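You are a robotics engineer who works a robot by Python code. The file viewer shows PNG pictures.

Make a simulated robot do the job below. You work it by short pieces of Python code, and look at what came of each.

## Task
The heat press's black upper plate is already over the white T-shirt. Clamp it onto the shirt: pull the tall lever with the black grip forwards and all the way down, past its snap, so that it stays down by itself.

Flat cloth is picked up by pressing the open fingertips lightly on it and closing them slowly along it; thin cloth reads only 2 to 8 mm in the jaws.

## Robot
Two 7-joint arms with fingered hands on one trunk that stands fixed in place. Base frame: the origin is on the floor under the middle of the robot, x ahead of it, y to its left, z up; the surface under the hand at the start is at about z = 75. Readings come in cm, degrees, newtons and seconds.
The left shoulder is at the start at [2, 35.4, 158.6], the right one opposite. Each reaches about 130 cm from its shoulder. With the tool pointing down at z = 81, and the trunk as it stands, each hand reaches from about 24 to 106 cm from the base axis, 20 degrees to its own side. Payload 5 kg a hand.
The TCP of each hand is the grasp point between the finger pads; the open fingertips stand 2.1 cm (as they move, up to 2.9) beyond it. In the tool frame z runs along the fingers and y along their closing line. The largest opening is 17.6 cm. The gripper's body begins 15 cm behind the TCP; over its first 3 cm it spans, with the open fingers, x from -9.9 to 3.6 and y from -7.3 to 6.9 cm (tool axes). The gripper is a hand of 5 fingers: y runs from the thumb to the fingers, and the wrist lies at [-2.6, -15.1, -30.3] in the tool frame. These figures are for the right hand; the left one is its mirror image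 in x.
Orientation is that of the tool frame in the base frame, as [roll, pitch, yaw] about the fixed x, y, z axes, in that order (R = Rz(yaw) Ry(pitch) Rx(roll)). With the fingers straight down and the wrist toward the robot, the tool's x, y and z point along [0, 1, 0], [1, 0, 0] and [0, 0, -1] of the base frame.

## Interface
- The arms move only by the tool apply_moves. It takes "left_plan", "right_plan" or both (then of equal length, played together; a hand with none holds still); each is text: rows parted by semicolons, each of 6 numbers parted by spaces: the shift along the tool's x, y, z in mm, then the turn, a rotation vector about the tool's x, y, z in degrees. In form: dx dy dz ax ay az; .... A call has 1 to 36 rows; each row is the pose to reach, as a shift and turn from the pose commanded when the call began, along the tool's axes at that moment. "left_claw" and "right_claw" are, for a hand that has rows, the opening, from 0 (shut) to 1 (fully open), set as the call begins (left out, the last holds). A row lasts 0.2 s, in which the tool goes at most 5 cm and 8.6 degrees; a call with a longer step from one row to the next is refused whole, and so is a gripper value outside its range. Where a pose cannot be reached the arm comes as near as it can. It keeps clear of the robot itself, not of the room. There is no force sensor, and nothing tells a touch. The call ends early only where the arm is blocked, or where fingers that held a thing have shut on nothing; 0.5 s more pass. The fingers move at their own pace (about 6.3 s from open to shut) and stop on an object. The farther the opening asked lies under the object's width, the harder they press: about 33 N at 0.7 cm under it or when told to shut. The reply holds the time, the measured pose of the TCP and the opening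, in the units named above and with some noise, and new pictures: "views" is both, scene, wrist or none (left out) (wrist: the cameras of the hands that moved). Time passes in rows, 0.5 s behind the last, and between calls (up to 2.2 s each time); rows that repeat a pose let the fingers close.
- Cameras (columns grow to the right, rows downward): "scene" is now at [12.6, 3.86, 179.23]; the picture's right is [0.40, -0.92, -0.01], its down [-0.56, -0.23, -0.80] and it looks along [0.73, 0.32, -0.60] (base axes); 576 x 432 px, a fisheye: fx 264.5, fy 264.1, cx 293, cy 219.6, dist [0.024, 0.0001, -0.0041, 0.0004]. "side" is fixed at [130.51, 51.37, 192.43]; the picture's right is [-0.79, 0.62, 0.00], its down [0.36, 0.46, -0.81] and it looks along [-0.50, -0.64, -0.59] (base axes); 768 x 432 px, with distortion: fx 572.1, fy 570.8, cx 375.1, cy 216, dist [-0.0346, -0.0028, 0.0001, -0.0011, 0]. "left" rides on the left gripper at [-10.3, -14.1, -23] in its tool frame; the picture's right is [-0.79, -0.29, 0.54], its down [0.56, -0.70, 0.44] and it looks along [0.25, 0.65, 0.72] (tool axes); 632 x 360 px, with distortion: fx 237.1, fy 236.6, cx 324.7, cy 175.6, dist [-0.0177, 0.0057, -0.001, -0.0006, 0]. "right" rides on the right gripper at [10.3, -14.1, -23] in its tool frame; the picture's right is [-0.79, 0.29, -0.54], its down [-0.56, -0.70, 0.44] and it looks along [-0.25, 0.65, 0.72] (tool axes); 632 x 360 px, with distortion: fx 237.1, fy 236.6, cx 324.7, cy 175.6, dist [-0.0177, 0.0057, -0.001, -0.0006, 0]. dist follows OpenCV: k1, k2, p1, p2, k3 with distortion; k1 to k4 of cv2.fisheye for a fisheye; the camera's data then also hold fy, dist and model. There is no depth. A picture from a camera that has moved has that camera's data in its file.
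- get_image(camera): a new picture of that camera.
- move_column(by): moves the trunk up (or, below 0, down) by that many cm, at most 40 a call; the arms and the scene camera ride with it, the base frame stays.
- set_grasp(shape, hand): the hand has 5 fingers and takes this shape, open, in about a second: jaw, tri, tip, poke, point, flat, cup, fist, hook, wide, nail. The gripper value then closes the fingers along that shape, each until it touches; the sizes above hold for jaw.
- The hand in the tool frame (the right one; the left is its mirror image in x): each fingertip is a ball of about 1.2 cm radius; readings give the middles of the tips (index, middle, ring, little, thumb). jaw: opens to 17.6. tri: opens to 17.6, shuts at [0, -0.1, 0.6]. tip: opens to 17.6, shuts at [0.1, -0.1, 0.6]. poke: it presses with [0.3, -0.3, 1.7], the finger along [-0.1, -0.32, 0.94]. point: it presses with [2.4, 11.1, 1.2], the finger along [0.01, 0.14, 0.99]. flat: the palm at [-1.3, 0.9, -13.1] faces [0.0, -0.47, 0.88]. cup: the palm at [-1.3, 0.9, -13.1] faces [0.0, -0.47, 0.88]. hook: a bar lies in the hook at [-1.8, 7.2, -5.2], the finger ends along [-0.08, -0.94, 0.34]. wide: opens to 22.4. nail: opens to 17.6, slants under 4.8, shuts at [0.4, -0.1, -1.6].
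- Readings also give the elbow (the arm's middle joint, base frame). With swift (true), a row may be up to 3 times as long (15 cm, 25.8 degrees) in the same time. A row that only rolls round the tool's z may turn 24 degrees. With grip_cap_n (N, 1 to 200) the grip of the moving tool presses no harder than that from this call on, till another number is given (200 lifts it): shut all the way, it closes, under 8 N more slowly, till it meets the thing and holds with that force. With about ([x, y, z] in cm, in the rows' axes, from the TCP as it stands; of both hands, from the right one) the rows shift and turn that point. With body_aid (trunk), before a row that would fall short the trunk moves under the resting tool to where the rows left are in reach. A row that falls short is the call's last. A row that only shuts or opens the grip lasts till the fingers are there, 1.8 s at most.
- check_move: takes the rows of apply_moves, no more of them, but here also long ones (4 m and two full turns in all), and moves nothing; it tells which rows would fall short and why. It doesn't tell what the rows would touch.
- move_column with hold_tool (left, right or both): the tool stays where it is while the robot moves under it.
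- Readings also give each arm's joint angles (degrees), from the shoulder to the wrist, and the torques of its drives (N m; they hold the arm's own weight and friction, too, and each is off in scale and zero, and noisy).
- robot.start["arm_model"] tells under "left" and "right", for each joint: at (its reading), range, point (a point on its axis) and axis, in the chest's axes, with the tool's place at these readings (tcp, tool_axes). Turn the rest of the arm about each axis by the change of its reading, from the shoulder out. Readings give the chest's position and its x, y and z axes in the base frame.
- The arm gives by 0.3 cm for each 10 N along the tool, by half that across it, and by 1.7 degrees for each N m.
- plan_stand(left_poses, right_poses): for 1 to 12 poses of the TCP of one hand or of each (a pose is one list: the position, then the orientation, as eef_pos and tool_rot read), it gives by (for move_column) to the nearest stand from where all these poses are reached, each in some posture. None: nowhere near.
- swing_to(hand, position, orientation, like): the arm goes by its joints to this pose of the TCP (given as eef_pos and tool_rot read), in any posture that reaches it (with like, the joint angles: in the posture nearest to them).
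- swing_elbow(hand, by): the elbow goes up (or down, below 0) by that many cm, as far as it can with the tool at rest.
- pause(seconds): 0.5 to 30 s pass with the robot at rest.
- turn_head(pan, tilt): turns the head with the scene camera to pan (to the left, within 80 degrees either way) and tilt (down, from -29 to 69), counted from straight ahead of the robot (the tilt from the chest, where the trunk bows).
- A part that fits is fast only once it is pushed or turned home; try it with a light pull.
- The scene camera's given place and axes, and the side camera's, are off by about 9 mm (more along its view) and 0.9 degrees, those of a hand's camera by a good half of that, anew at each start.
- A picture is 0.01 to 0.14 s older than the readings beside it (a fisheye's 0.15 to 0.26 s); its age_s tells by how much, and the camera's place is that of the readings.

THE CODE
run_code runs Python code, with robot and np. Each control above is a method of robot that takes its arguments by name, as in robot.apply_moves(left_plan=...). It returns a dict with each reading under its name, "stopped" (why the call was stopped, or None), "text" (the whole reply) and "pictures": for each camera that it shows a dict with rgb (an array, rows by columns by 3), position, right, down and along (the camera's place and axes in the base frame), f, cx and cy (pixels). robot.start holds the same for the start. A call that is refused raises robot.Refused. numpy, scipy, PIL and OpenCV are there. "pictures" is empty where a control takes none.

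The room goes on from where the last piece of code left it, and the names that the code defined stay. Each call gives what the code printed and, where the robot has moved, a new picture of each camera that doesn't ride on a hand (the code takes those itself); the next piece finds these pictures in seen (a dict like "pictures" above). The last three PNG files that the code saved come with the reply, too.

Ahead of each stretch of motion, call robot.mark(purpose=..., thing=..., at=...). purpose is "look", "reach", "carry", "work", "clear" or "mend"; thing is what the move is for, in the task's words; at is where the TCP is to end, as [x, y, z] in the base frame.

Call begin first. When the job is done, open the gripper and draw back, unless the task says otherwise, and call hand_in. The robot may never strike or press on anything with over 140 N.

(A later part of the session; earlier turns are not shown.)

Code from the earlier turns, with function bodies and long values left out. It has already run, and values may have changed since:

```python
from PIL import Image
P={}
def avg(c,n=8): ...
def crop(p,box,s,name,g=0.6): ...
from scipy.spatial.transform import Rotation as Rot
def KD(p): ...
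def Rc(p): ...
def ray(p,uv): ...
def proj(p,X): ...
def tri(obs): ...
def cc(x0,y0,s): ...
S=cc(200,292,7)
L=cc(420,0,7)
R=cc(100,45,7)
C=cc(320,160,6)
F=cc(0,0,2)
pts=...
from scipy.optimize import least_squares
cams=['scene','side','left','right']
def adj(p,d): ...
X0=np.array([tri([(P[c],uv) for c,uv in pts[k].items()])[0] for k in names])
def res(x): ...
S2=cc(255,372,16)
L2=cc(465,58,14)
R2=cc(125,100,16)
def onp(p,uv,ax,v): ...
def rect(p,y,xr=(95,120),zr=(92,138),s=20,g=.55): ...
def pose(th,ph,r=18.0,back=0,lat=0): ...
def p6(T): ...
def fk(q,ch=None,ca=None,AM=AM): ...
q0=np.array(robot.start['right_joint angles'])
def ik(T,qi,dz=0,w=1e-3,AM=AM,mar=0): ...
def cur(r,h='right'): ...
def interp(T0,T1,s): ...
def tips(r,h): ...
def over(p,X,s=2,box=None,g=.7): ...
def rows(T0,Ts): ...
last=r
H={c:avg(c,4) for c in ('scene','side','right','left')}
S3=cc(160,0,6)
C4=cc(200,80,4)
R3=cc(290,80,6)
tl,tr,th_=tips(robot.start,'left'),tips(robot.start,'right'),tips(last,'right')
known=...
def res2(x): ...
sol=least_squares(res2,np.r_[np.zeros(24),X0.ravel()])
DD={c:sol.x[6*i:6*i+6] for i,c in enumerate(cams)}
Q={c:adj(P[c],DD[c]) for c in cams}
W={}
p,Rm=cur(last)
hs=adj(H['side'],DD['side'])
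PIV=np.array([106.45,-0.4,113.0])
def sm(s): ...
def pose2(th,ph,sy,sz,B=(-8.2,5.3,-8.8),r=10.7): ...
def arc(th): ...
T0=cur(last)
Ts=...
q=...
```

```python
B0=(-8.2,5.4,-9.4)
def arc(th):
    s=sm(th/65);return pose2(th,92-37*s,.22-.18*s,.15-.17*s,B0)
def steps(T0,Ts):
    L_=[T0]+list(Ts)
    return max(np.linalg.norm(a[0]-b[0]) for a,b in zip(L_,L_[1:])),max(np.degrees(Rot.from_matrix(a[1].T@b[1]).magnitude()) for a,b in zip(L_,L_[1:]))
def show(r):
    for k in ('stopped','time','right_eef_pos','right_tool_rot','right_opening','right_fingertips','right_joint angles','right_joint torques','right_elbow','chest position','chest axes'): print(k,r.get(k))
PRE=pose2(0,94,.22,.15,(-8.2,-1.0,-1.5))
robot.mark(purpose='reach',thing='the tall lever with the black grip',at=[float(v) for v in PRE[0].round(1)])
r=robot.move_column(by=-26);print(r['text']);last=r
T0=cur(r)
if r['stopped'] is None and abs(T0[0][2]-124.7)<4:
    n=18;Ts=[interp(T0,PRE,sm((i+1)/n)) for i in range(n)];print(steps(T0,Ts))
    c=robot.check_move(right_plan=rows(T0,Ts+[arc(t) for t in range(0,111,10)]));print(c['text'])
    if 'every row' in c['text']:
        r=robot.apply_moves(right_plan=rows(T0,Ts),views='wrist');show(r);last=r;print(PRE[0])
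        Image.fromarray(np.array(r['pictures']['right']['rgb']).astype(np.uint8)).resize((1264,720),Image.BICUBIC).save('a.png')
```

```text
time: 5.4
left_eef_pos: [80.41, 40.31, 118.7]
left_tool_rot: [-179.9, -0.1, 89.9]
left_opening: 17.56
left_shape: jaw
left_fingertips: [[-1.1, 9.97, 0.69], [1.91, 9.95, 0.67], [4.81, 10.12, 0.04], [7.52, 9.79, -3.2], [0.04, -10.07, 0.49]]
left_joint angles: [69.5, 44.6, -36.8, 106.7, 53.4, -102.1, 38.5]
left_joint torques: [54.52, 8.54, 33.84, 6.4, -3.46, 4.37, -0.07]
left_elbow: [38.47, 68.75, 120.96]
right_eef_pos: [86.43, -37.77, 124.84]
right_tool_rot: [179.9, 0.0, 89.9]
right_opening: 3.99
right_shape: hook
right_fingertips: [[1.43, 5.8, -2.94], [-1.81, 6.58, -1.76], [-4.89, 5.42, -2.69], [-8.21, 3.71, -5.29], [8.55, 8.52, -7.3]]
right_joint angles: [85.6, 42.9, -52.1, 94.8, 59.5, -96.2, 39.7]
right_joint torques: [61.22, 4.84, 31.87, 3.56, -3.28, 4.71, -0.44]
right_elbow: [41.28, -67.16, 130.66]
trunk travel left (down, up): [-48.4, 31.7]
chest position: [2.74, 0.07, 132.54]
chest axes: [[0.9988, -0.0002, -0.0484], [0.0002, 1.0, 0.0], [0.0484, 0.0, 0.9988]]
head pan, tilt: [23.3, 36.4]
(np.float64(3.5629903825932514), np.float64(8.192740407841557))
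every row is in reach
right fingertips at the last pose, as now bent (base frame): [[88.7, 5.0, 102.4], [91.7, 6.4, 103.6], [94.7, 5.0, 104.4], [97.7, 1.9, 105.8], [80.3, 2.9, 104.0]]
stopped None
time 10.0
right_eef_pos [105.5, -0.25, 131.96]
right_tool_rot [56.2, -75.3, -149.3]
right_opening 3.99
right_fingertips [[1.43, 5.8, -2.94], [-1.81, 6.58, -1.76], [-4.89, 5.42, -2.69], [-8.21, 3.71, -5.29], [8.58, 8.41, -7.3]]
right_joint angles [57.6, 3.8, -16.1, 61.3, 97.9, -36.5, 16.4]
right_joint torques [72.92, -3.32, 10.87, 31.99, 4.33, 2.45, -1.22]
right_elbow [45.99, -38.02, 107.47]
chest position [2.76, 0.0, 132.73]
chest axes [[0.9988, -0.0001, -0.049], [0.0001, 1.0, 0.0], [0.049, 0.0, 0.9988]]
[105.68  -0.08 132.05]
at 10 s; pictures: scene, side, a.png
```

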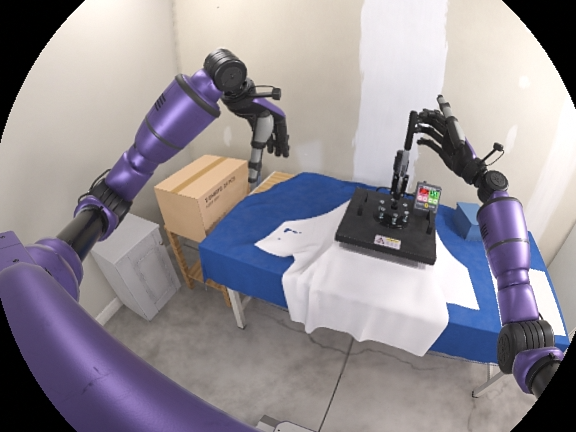

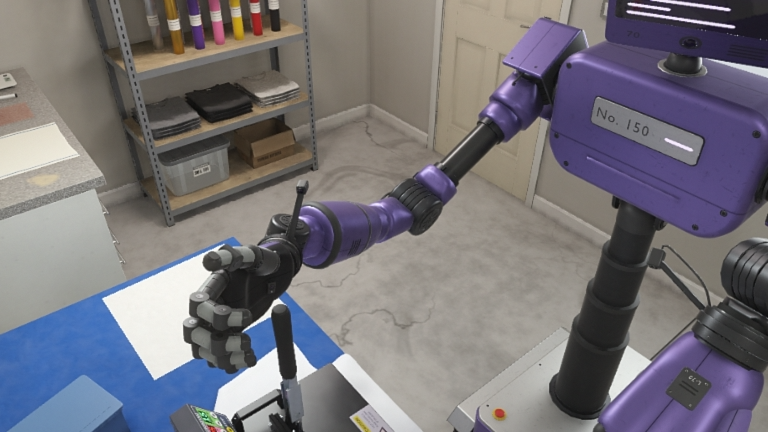

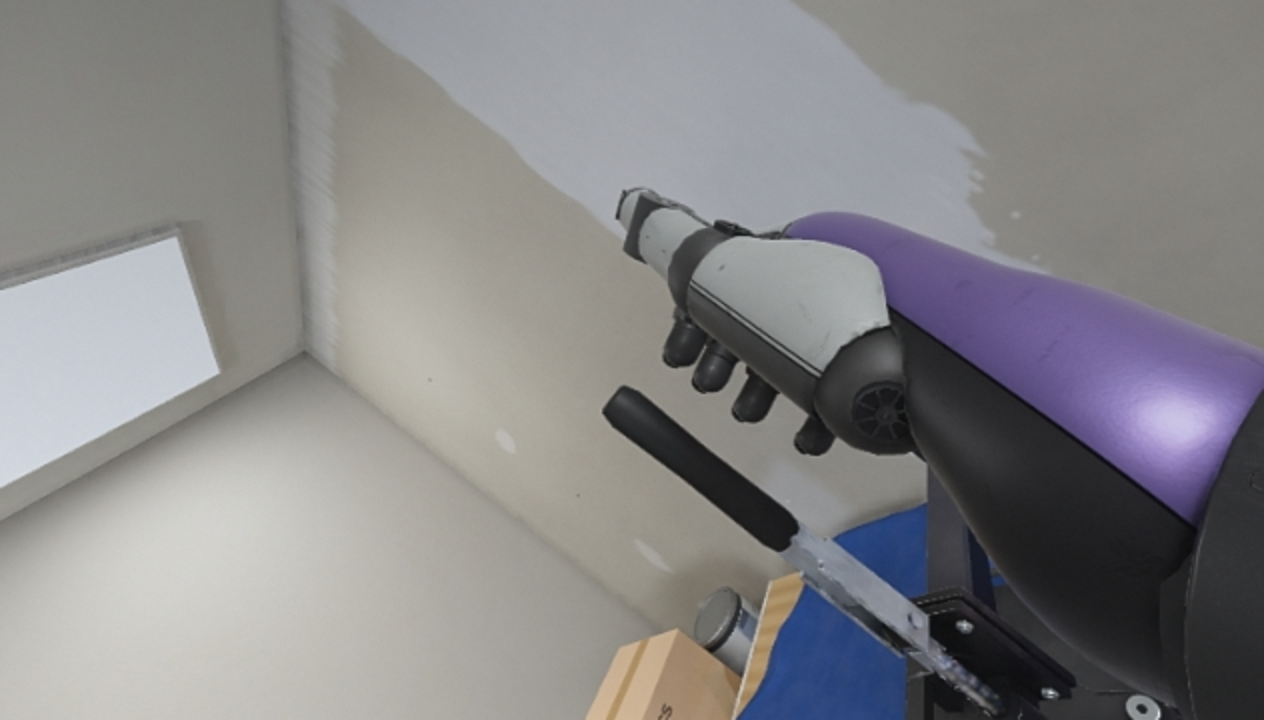

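```python
G={c:avg(c,5) for c in cams};GA={c:adj(G[c],DD[c]) for c in cams}
X=np.vstack([tips(last,'right'),W['top'],W['gripbot'],PIV+[0,-1.4,0]])
over(GA['right'],X,4,(290,140,590,360),.55).save('a.png');over(GA['right'],[],9,(385,255,515,360),.5).save('b.png')
a=over(GA['side'],X,5,(170,240,330,432));b=over(GA['scene'],X,8,(375,90,475,210))
Image.fromarray(np.hstack([np.array(a),np.array(b)])).save('c.png')
```

```text
at 10 s; pictures: a.png, b.png, c.png
```

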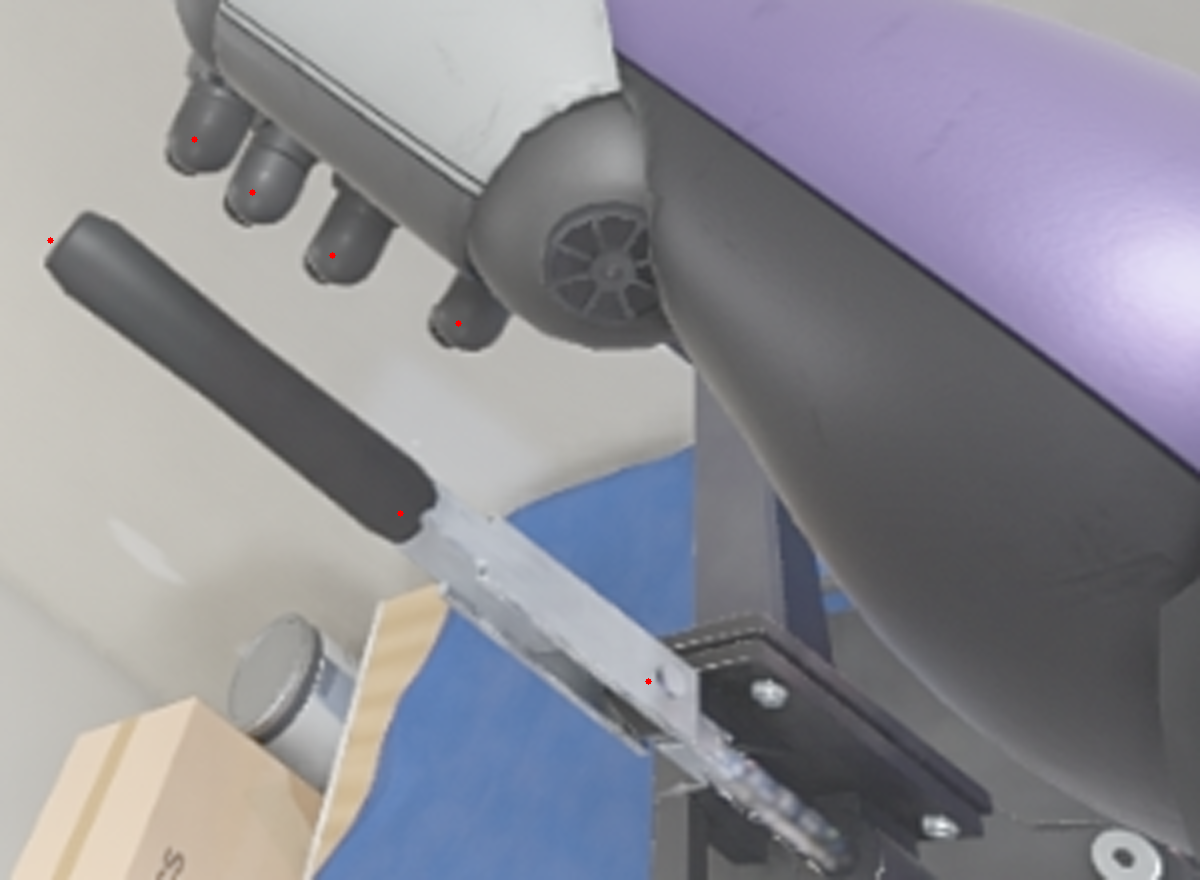

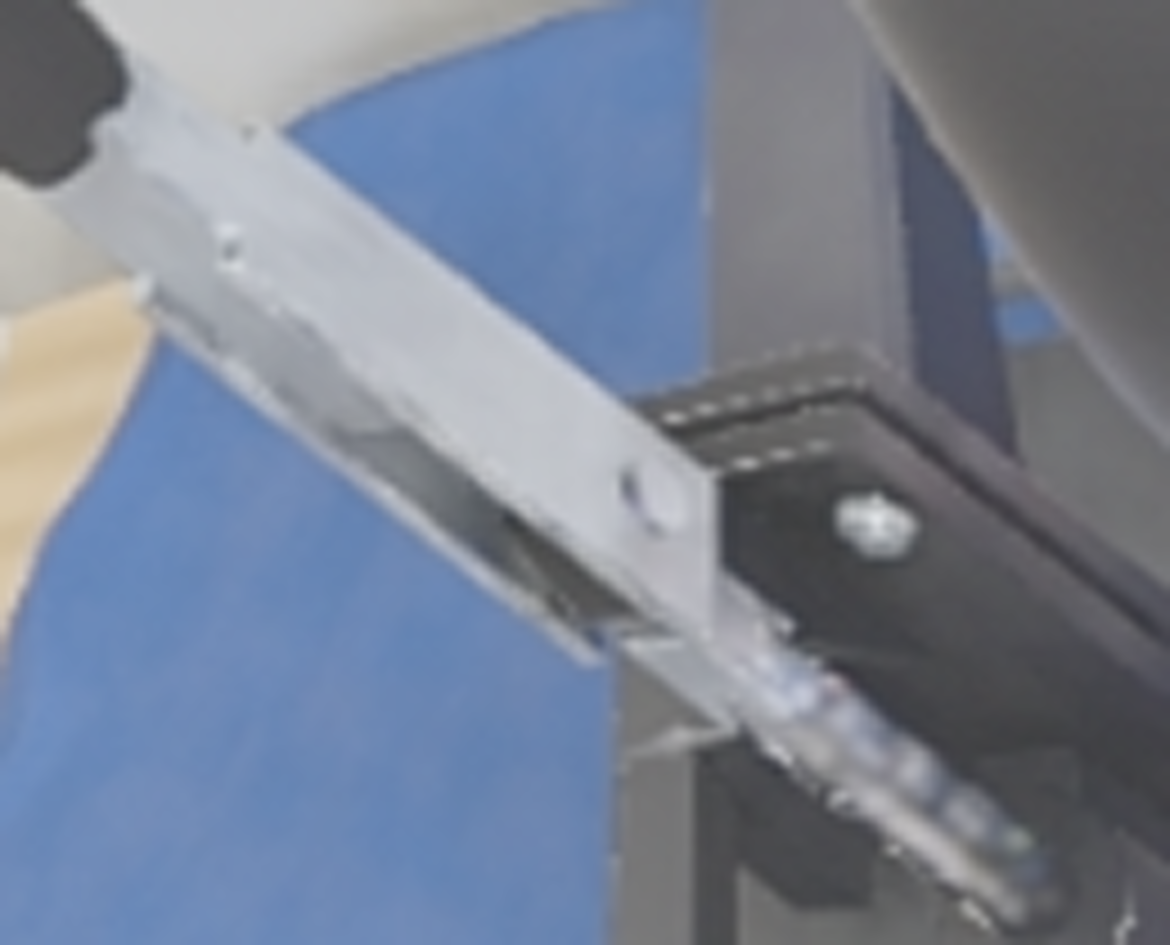

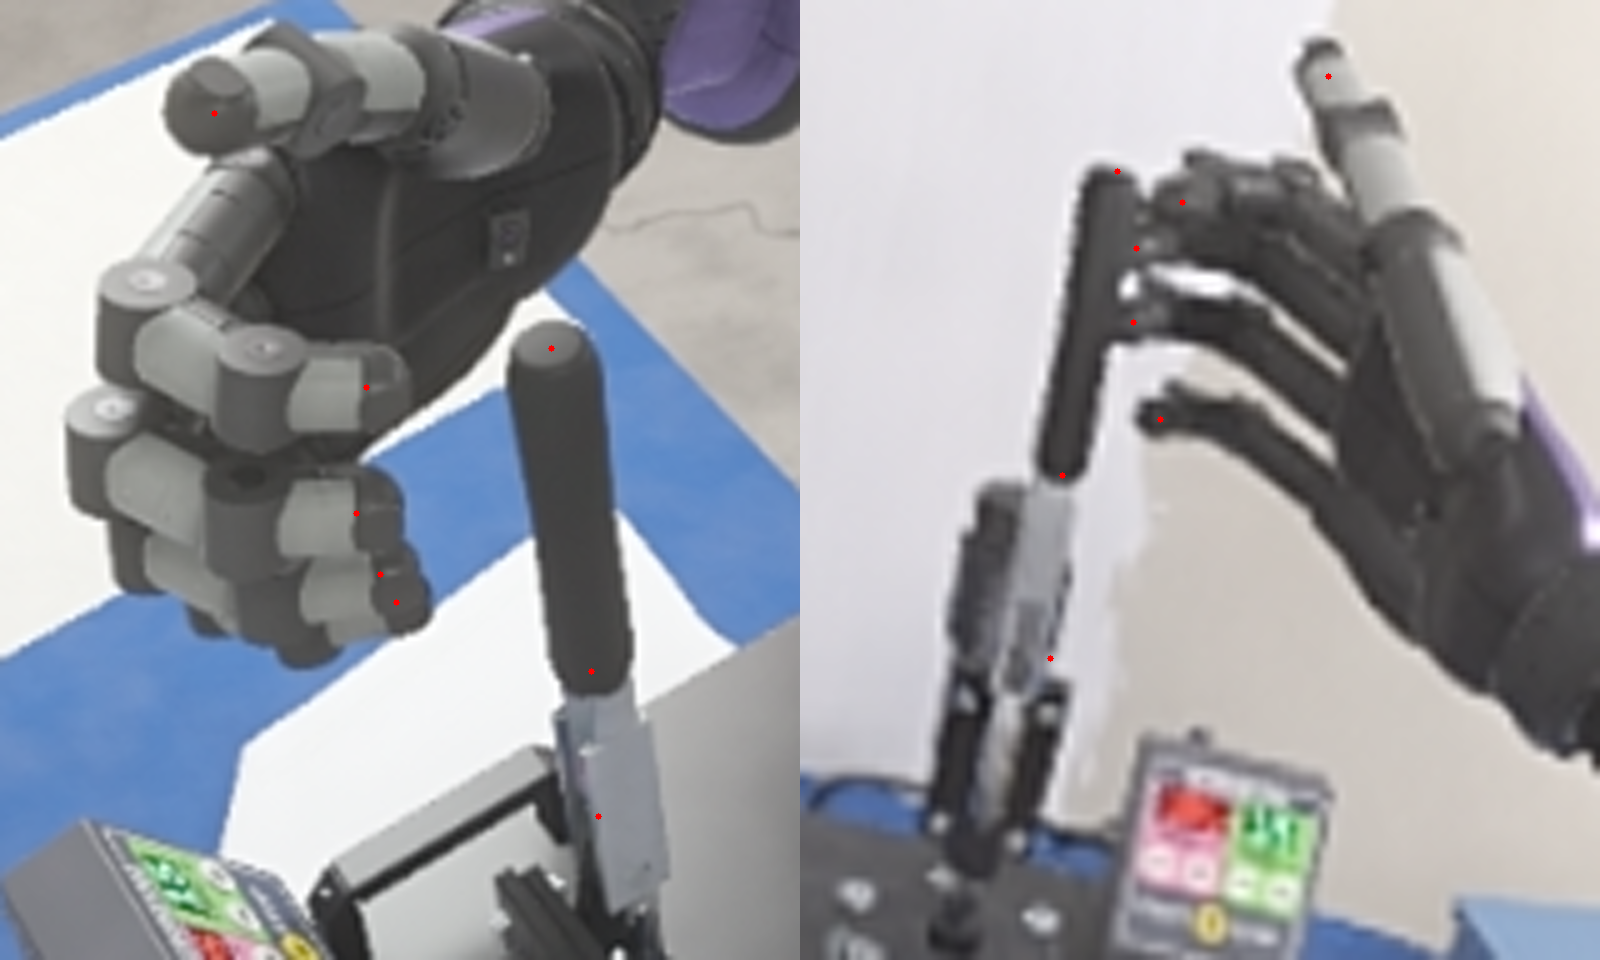

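```python
R4=cc(290,140,4);S4=cc(170,240,5);C5=cc(375,90,8)
print(tri([(GA['right'],R4(72,238)),(GA['side'],S4(549,345)),(GA['scene'],C5(312,172))]))
print(tri([(GA['right'],R4(412,512)),(GA['side'],S4(594,675)),(GA['scene'],C5(261,478))]))
for y in(-1.4,-1.7,-2): print(onp(GA['right'],R4(672,682),1,y))
print(onp(GA['right'],R4(1125,858),2,97.2))
p,Rm=cur(last)
for nm,uv,xt in [('PIP',S4(147,282),2.7),('DIP',S4(261,349),2.6),('tip',S4(366,388),1.4),('mPIP',S4(115,410),-.6),('mDIP',S4(250,480),-.7)]:
    o,d=ray(GA['side'],uv);o=Rm.T@(o-p);d=Rm.T@d;print(nm,o+d*(xt-o[0])/d[0])
over(GA['left'],[],2).save('a.png')
```

```text
(array([106.73,  -0.53, 135.49]), [[-3.0, 0.3], [-1.0, 2.0], [0.7, 0.4]])
(array([106.67,  -0.59, 121.54]), [[-1.2, 0.8], [-1.1, 0.1], [0.1, 0.2]])
[107.36  -1.4  111.61]
[107.1   -1.7  111.94]
[106.84  -2.   112.26]
[110.17  -5.01  97.2 ]
PIP [ 2.7   9.84 -8.93]
DIP [ 2.6   8.3  -4.32]
tip [ 1.4   5.8  -2.92]
mPIP [-0.6  11.24 -7.89]
mDIP [-0.7   9.15 -3.07]
at 10 s; pictures: a.png
```

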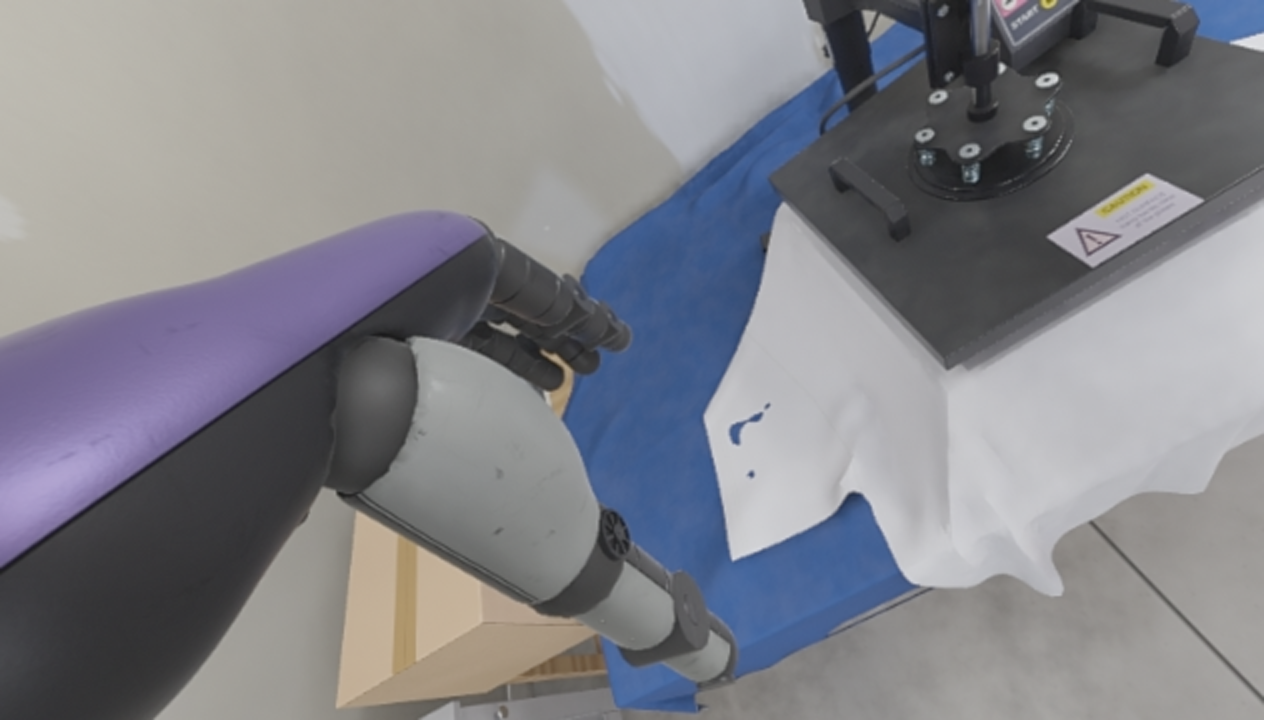

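```python
PIV=np.array([106.75,-0.5,112.45]);B0=(-8.2,5.0,-9.6);RL=10.9
def arc(th):
    s=sm(th/65);return pose2(th,92-37*s,.22-.18*s,.15-.17*s,B0,RL)
T0=((PRE[0]+cur(last)[0])/2,PRE[1])
Ts=[pose2(0,ph,.22,.15,(-8.2,y,z),RL) for ph,y,z in [(94,-.5,-2.8),(93.5,-.3,-5.2),(93,.3,-7.5),(92.5,1.6,-8.9),(92,3.0,-9.4),(92,4.1,-9.55),(92,5.0,-9.6)]]
Ts+=[arc(t) for t in (2.5,5.5,9,13,17,21,25,29,33,37,41,45,49,53,57,60)]
print(steps(T0,Ts))
robot.mark(purpose='work',thing='the tall lever with the black grip',at=[float(v) for v in Ts[-1][0].round(1)])
r=robot.apply_moves(right_plan=rows(T0,Ts),views='wrist');show(r);last=r;CMD=Ts[-1];print(p6(CMD))
def look(th):
    global G,GA
    G={c:avg(c,4) for c in cams};GA={c:adj(G[c],DD[c]) for c in cams}
    t=np.radians(th);a=np.array([-np.sin(t),0,np.cos(t)])
    X=np.array([PIV+a*k for k in(0,9,23)])
    over(GA['right'],X,3,(290,80,632,360),.55).save('a.png')
    a=over(GA['side'],X,5,(240,240,460,432));b=over(GA['scene'],X,6,(345,120,475,280))
    Image.fromarray(np.hstack([np.array(a),np.array(b)])).save('b.png')
    over(GA['left'],[],4,(360,0,632,220)).save('c.png')
G0,GA0=G,GA
look(60)
```

```text
(np.float64(2.3984136192215657), np.float64(4.865546455221877))
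stopped None
time 15.1
right_eef_pos [85.67, 4.42, 113.16]
right_tool_rot [124.6, -26.5, -179.1]
right_opening 3.99
right_fingertips [[1.43, 5.8, -2.94], [-1.81, 6.58, -1.76], [-4.89, 5.42, -2.69], [-8.22, 3.58, -5.42], [8.58, 8.41, -7.3]]
right_joint angles [55.7, 4.6, -18.0, 58.1, 105.8, -76.4, -45.1]
right_joint torques [65.58, -3.49, 12.97, 24.37, 6.95, 2.12, -0.69]
right_elbow [44.97, -38.52, 106.07]
chest position [2.75, 0.02, 132.7]
chest axes [[0.9988, 0.0, -0.0491], [0.0, 1.0, -0.0002], [0.0491, 0.0002, 0.9988]]
[np.float64(85.59), np.float64(4.52), np.float64(113.22), np.float64(124.08), np.float64(-27.41), np.float64(-179.34)]
at 15 s; pictures: scene, side, a.png, b.png, c.png
```

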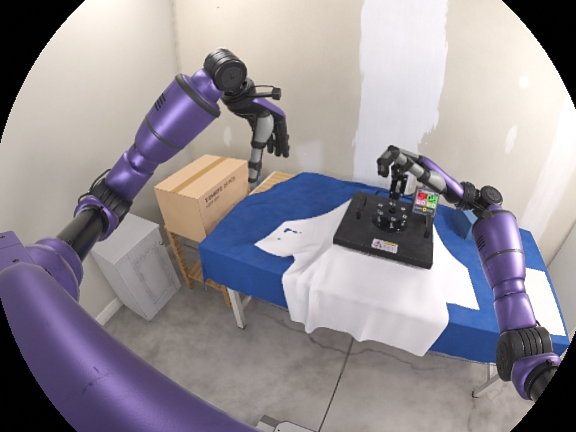

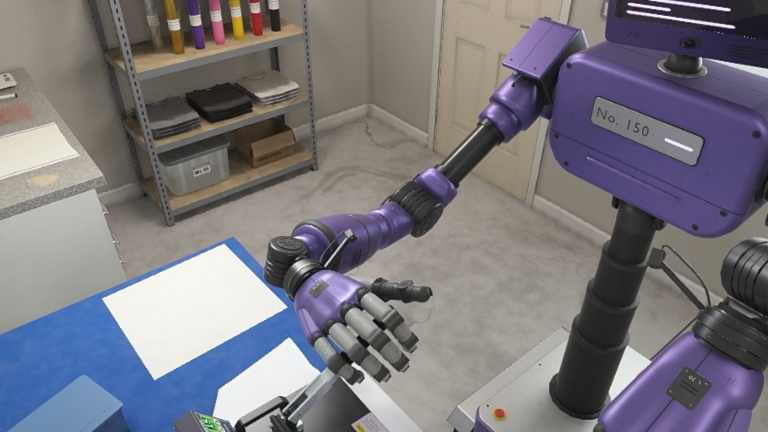

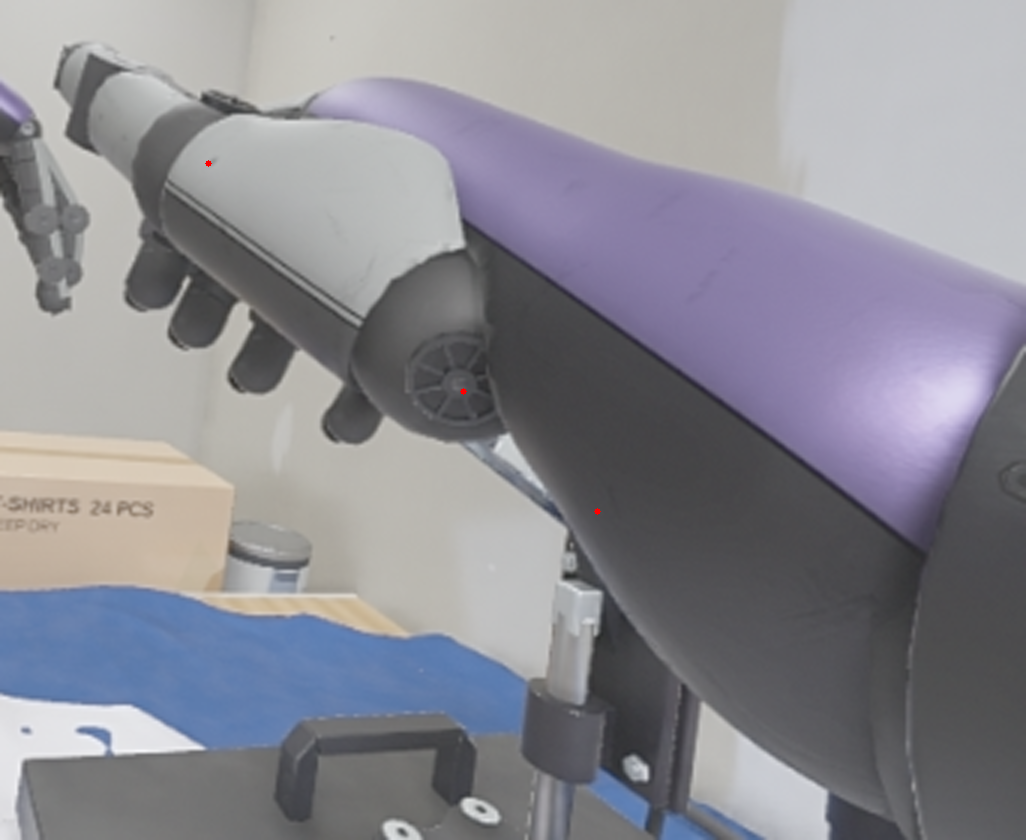

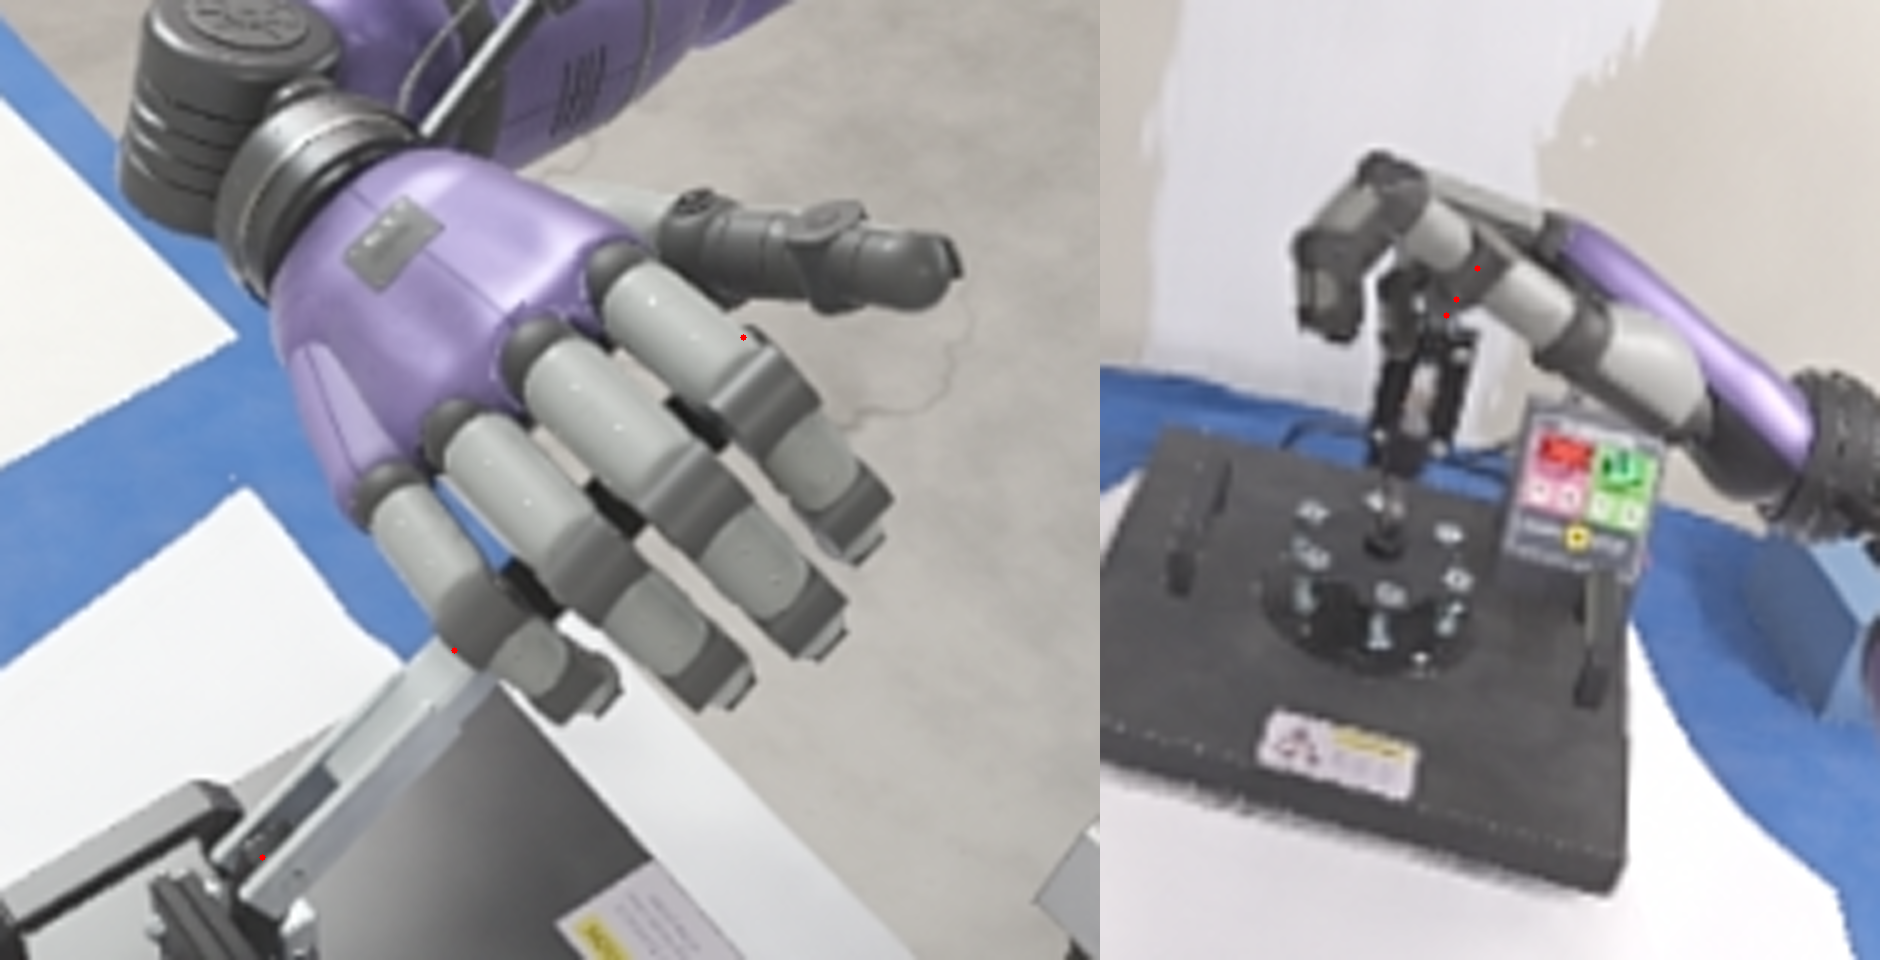

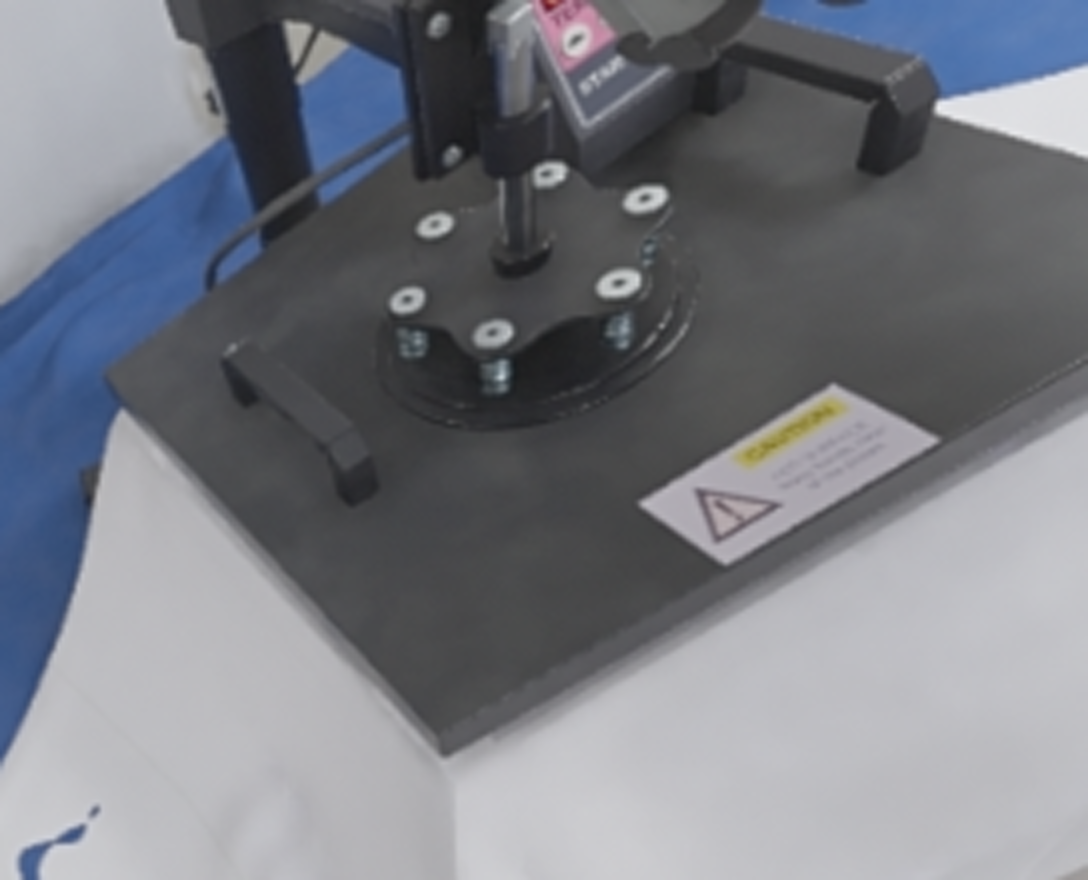

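```python
def g(p,box,s): return np.array(over(p,[],s,box,.5).convert('L'))
def ana(a,b,box,s): A,B=g(a,box,s),g(b,box,s);return np.dstack([A,B,B])
Image.fromarray(ana(G0['left'],G['left'],(360,0,632,220),4)).save('a.png')
Image.fromarray(ana(G0['side'],G['side'],(160,330,440,432),5)).save('b.png')
L5=cc(360,0,4)
for nm,a,b in [('FL',F(947,360),L5(444,737)),('BL',F(770,178),L5(105,373)),('boltF',F(1034,123),L5(619,283)),('boltFL',F(969,151),L5(493,332))]:
    z=W[nm][2]-.4;print(nm,onp(GA0['left'],a,2,z),[onp(GA['left'],b,2,z-d) for d in(2.5,3,3.5)])
def wrench(r,T):
    p,Rm=cur(r);return p-T[0],Rot.from_matrix(Rm@T[1].T).as_rotvec(degrees=True)
print(wrench(last,CMD))
def jac(r,pt):
    p,Rm,J,A=fk(np.array(r['right_joint angles']),np.array(r['chest position']),np.array(r['chest axes']).T)
    c=p+Rm@np.array(pt);return np.array([np.cross(A[i],c-J[i])/100 for i in range(7)]),p
print(jac(last,[-3,5.2,-9.7]))
```

```text
FL [87.31 18.42 91.23] [array([87.89, 18.8 , 88.73]), array([88.09, 18.69, 88.23]), array([88.29, 18.59, 87.73])]
BL [124.89  18.3   91.97] [array([125.99,  18.35,  89.47]), array([126.57,  18.24,  88.97]), array([127.14,  18.13,  88.47])]
boltF [101.05  -1.67  97.07] [array([101.4 ,  -1.59,  94.57]), array([101.77,  -1.92,  94.07]), array([102.15,  -2.26,  93.57])]
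boltFL [102.92   3.7   97.04] [array([103.52,   3.71,  94.54]), array([103.91,   3.43,  94.04]), array([104.31,   3.15,  93.54])]
(array([ 0.08, -0.1 , -0.06]), array([-0.46, -0.92,  0.48]))
(array([[ 0.11,  0.  ,  0.88],
       [ 0.28, -0.77, -0.21],
       [ 0.21, -0.44,  0.35],
       [-0.26,  0.12,  0.48],
       [-0.08, -0.03,  0.26],
       [ 0.27, -0.03,  0.09],
       [ 0.03,  0.  , -0.02]]), array([ 83.5 ,   4.38, 114.72]))
at 15 s; pictures: a.png, b.png
```

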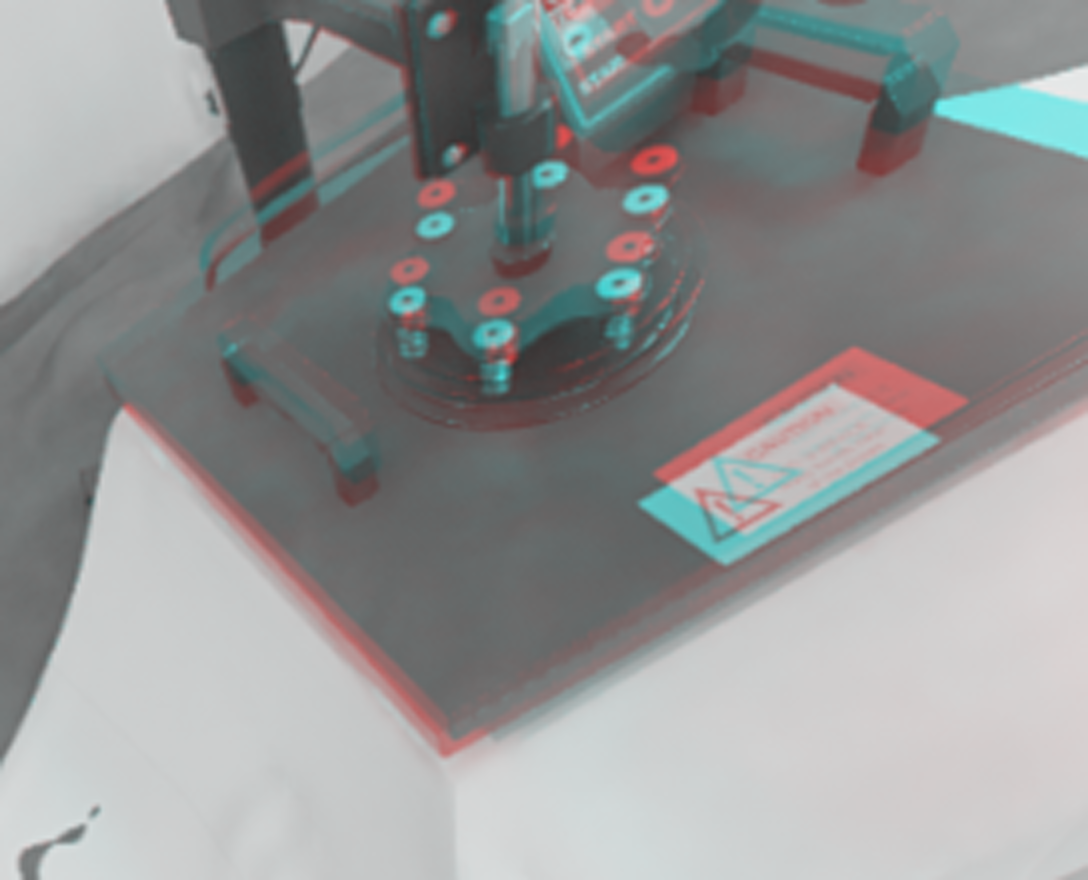

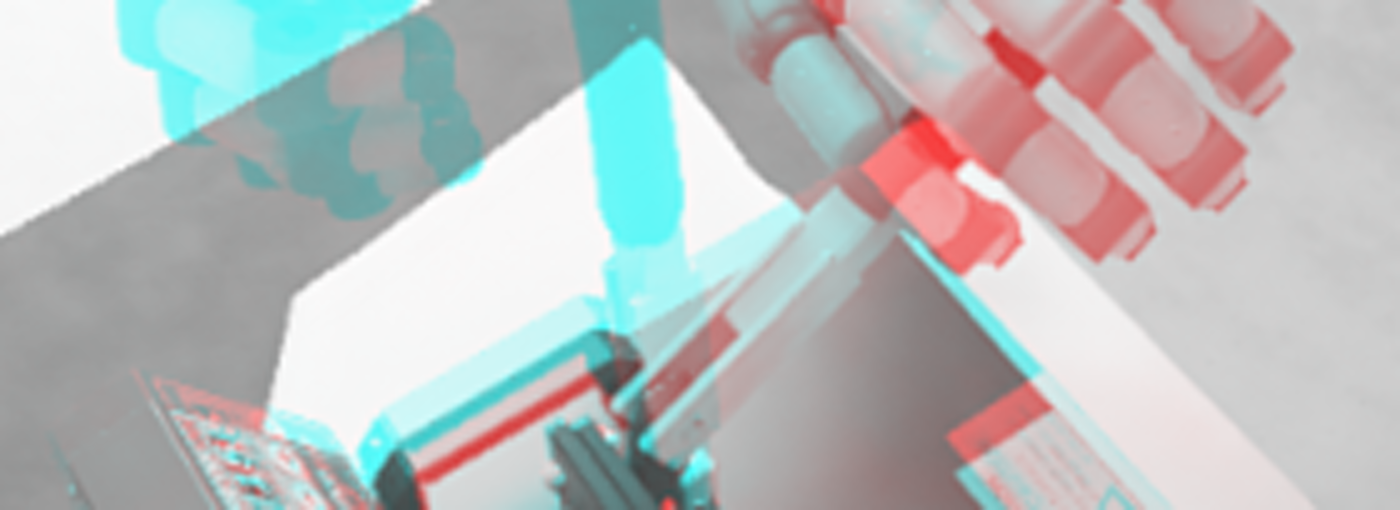

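```python
bef=[(437,193),(409,270),(499,300),(628,247),(654,159),(853,347),(967,403),(654,472)];zs=[97]*5+[91.5]*3
XB=np.array([onp(GA0['left'],L5(*b),2,z) for b,z in zip(bef,zs)]);COL=np.array([130.5,-.4,0])
def platefit(aft):
    uv=np.array([L5(*a) for a in aft])
    f=lambda x:(proj(GA0['left'],Rot.from_euler('z',x[0],degrees=True).apply(XB[:len(aft)]-COL)+COL+[0,0,x[1]])-uv).ravel()
    s=least_squares(f,[0,0]);return s.x,np.abs(s.fun).max()
print(platefit([(434,224),(407,300),(493,332),(619,283),(645,199),(833,384),(940,439),(639,502)]))
G60,GA60,r60=G,GA,last
```

```text
(array([-0.84, -1.99]), np.float64(0.7611949418694479))
at 15 s; pictures: none, as the robot has not moved
```

```python
def arc2(th):
    p,Rm=arc(th);return p+[0,-.6*sm((th-60)/10),0],Rm
Ts=[arc2(t) for t in (62,64.5,67,70,73,76,78.5,81,83)]
robot.mark(purpose='work',thing='the tall lever with the black grip',at=[float(v) for v in Ts[-1][0].round(1)])
r=robot.apply_moves(right_plan=rows(CMD,Ts));show(r);last=r;CMD=Ts[-1];print(wrench(r,CMD))
look(83)
```

```text
stopped None
time 17.3
right_eef_pos [86.91, 3.64, 105.98]
right_tool_rot [125.8, -4.7, -178.9]
right_opening 3.98
right_fingertips [[1.41, 5.88, -2.88], [-1.81, 6.58, -1.76], [-4.89, 5.42, -2.69], [-8.22, 3.63, -5.31], [8.58, 8.41, -7.3]]
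right_joint angles [53.9, 4.4, -17.7, 54.5, 105.5, -79.0, -72.0]
right_joint torques [53.32, 1.82, 5.42, 17.92, 1.84, -0.01, -1.18]
right_elbow [44.28, -37.95, 104.61]
chest position [2.57, 0.04, 132.71]
chest axes [[0.9988, 0.0, -0.048], [0.0, 1.0, 0.0], [0.048, 0.0, 0.9988]]
(array([-0.07, -0.2 ,  1.13]), array([-0.83,  0.22,  0.79]))
at 17 s; pictures: scene, side, a.png, b.png, c.png
```

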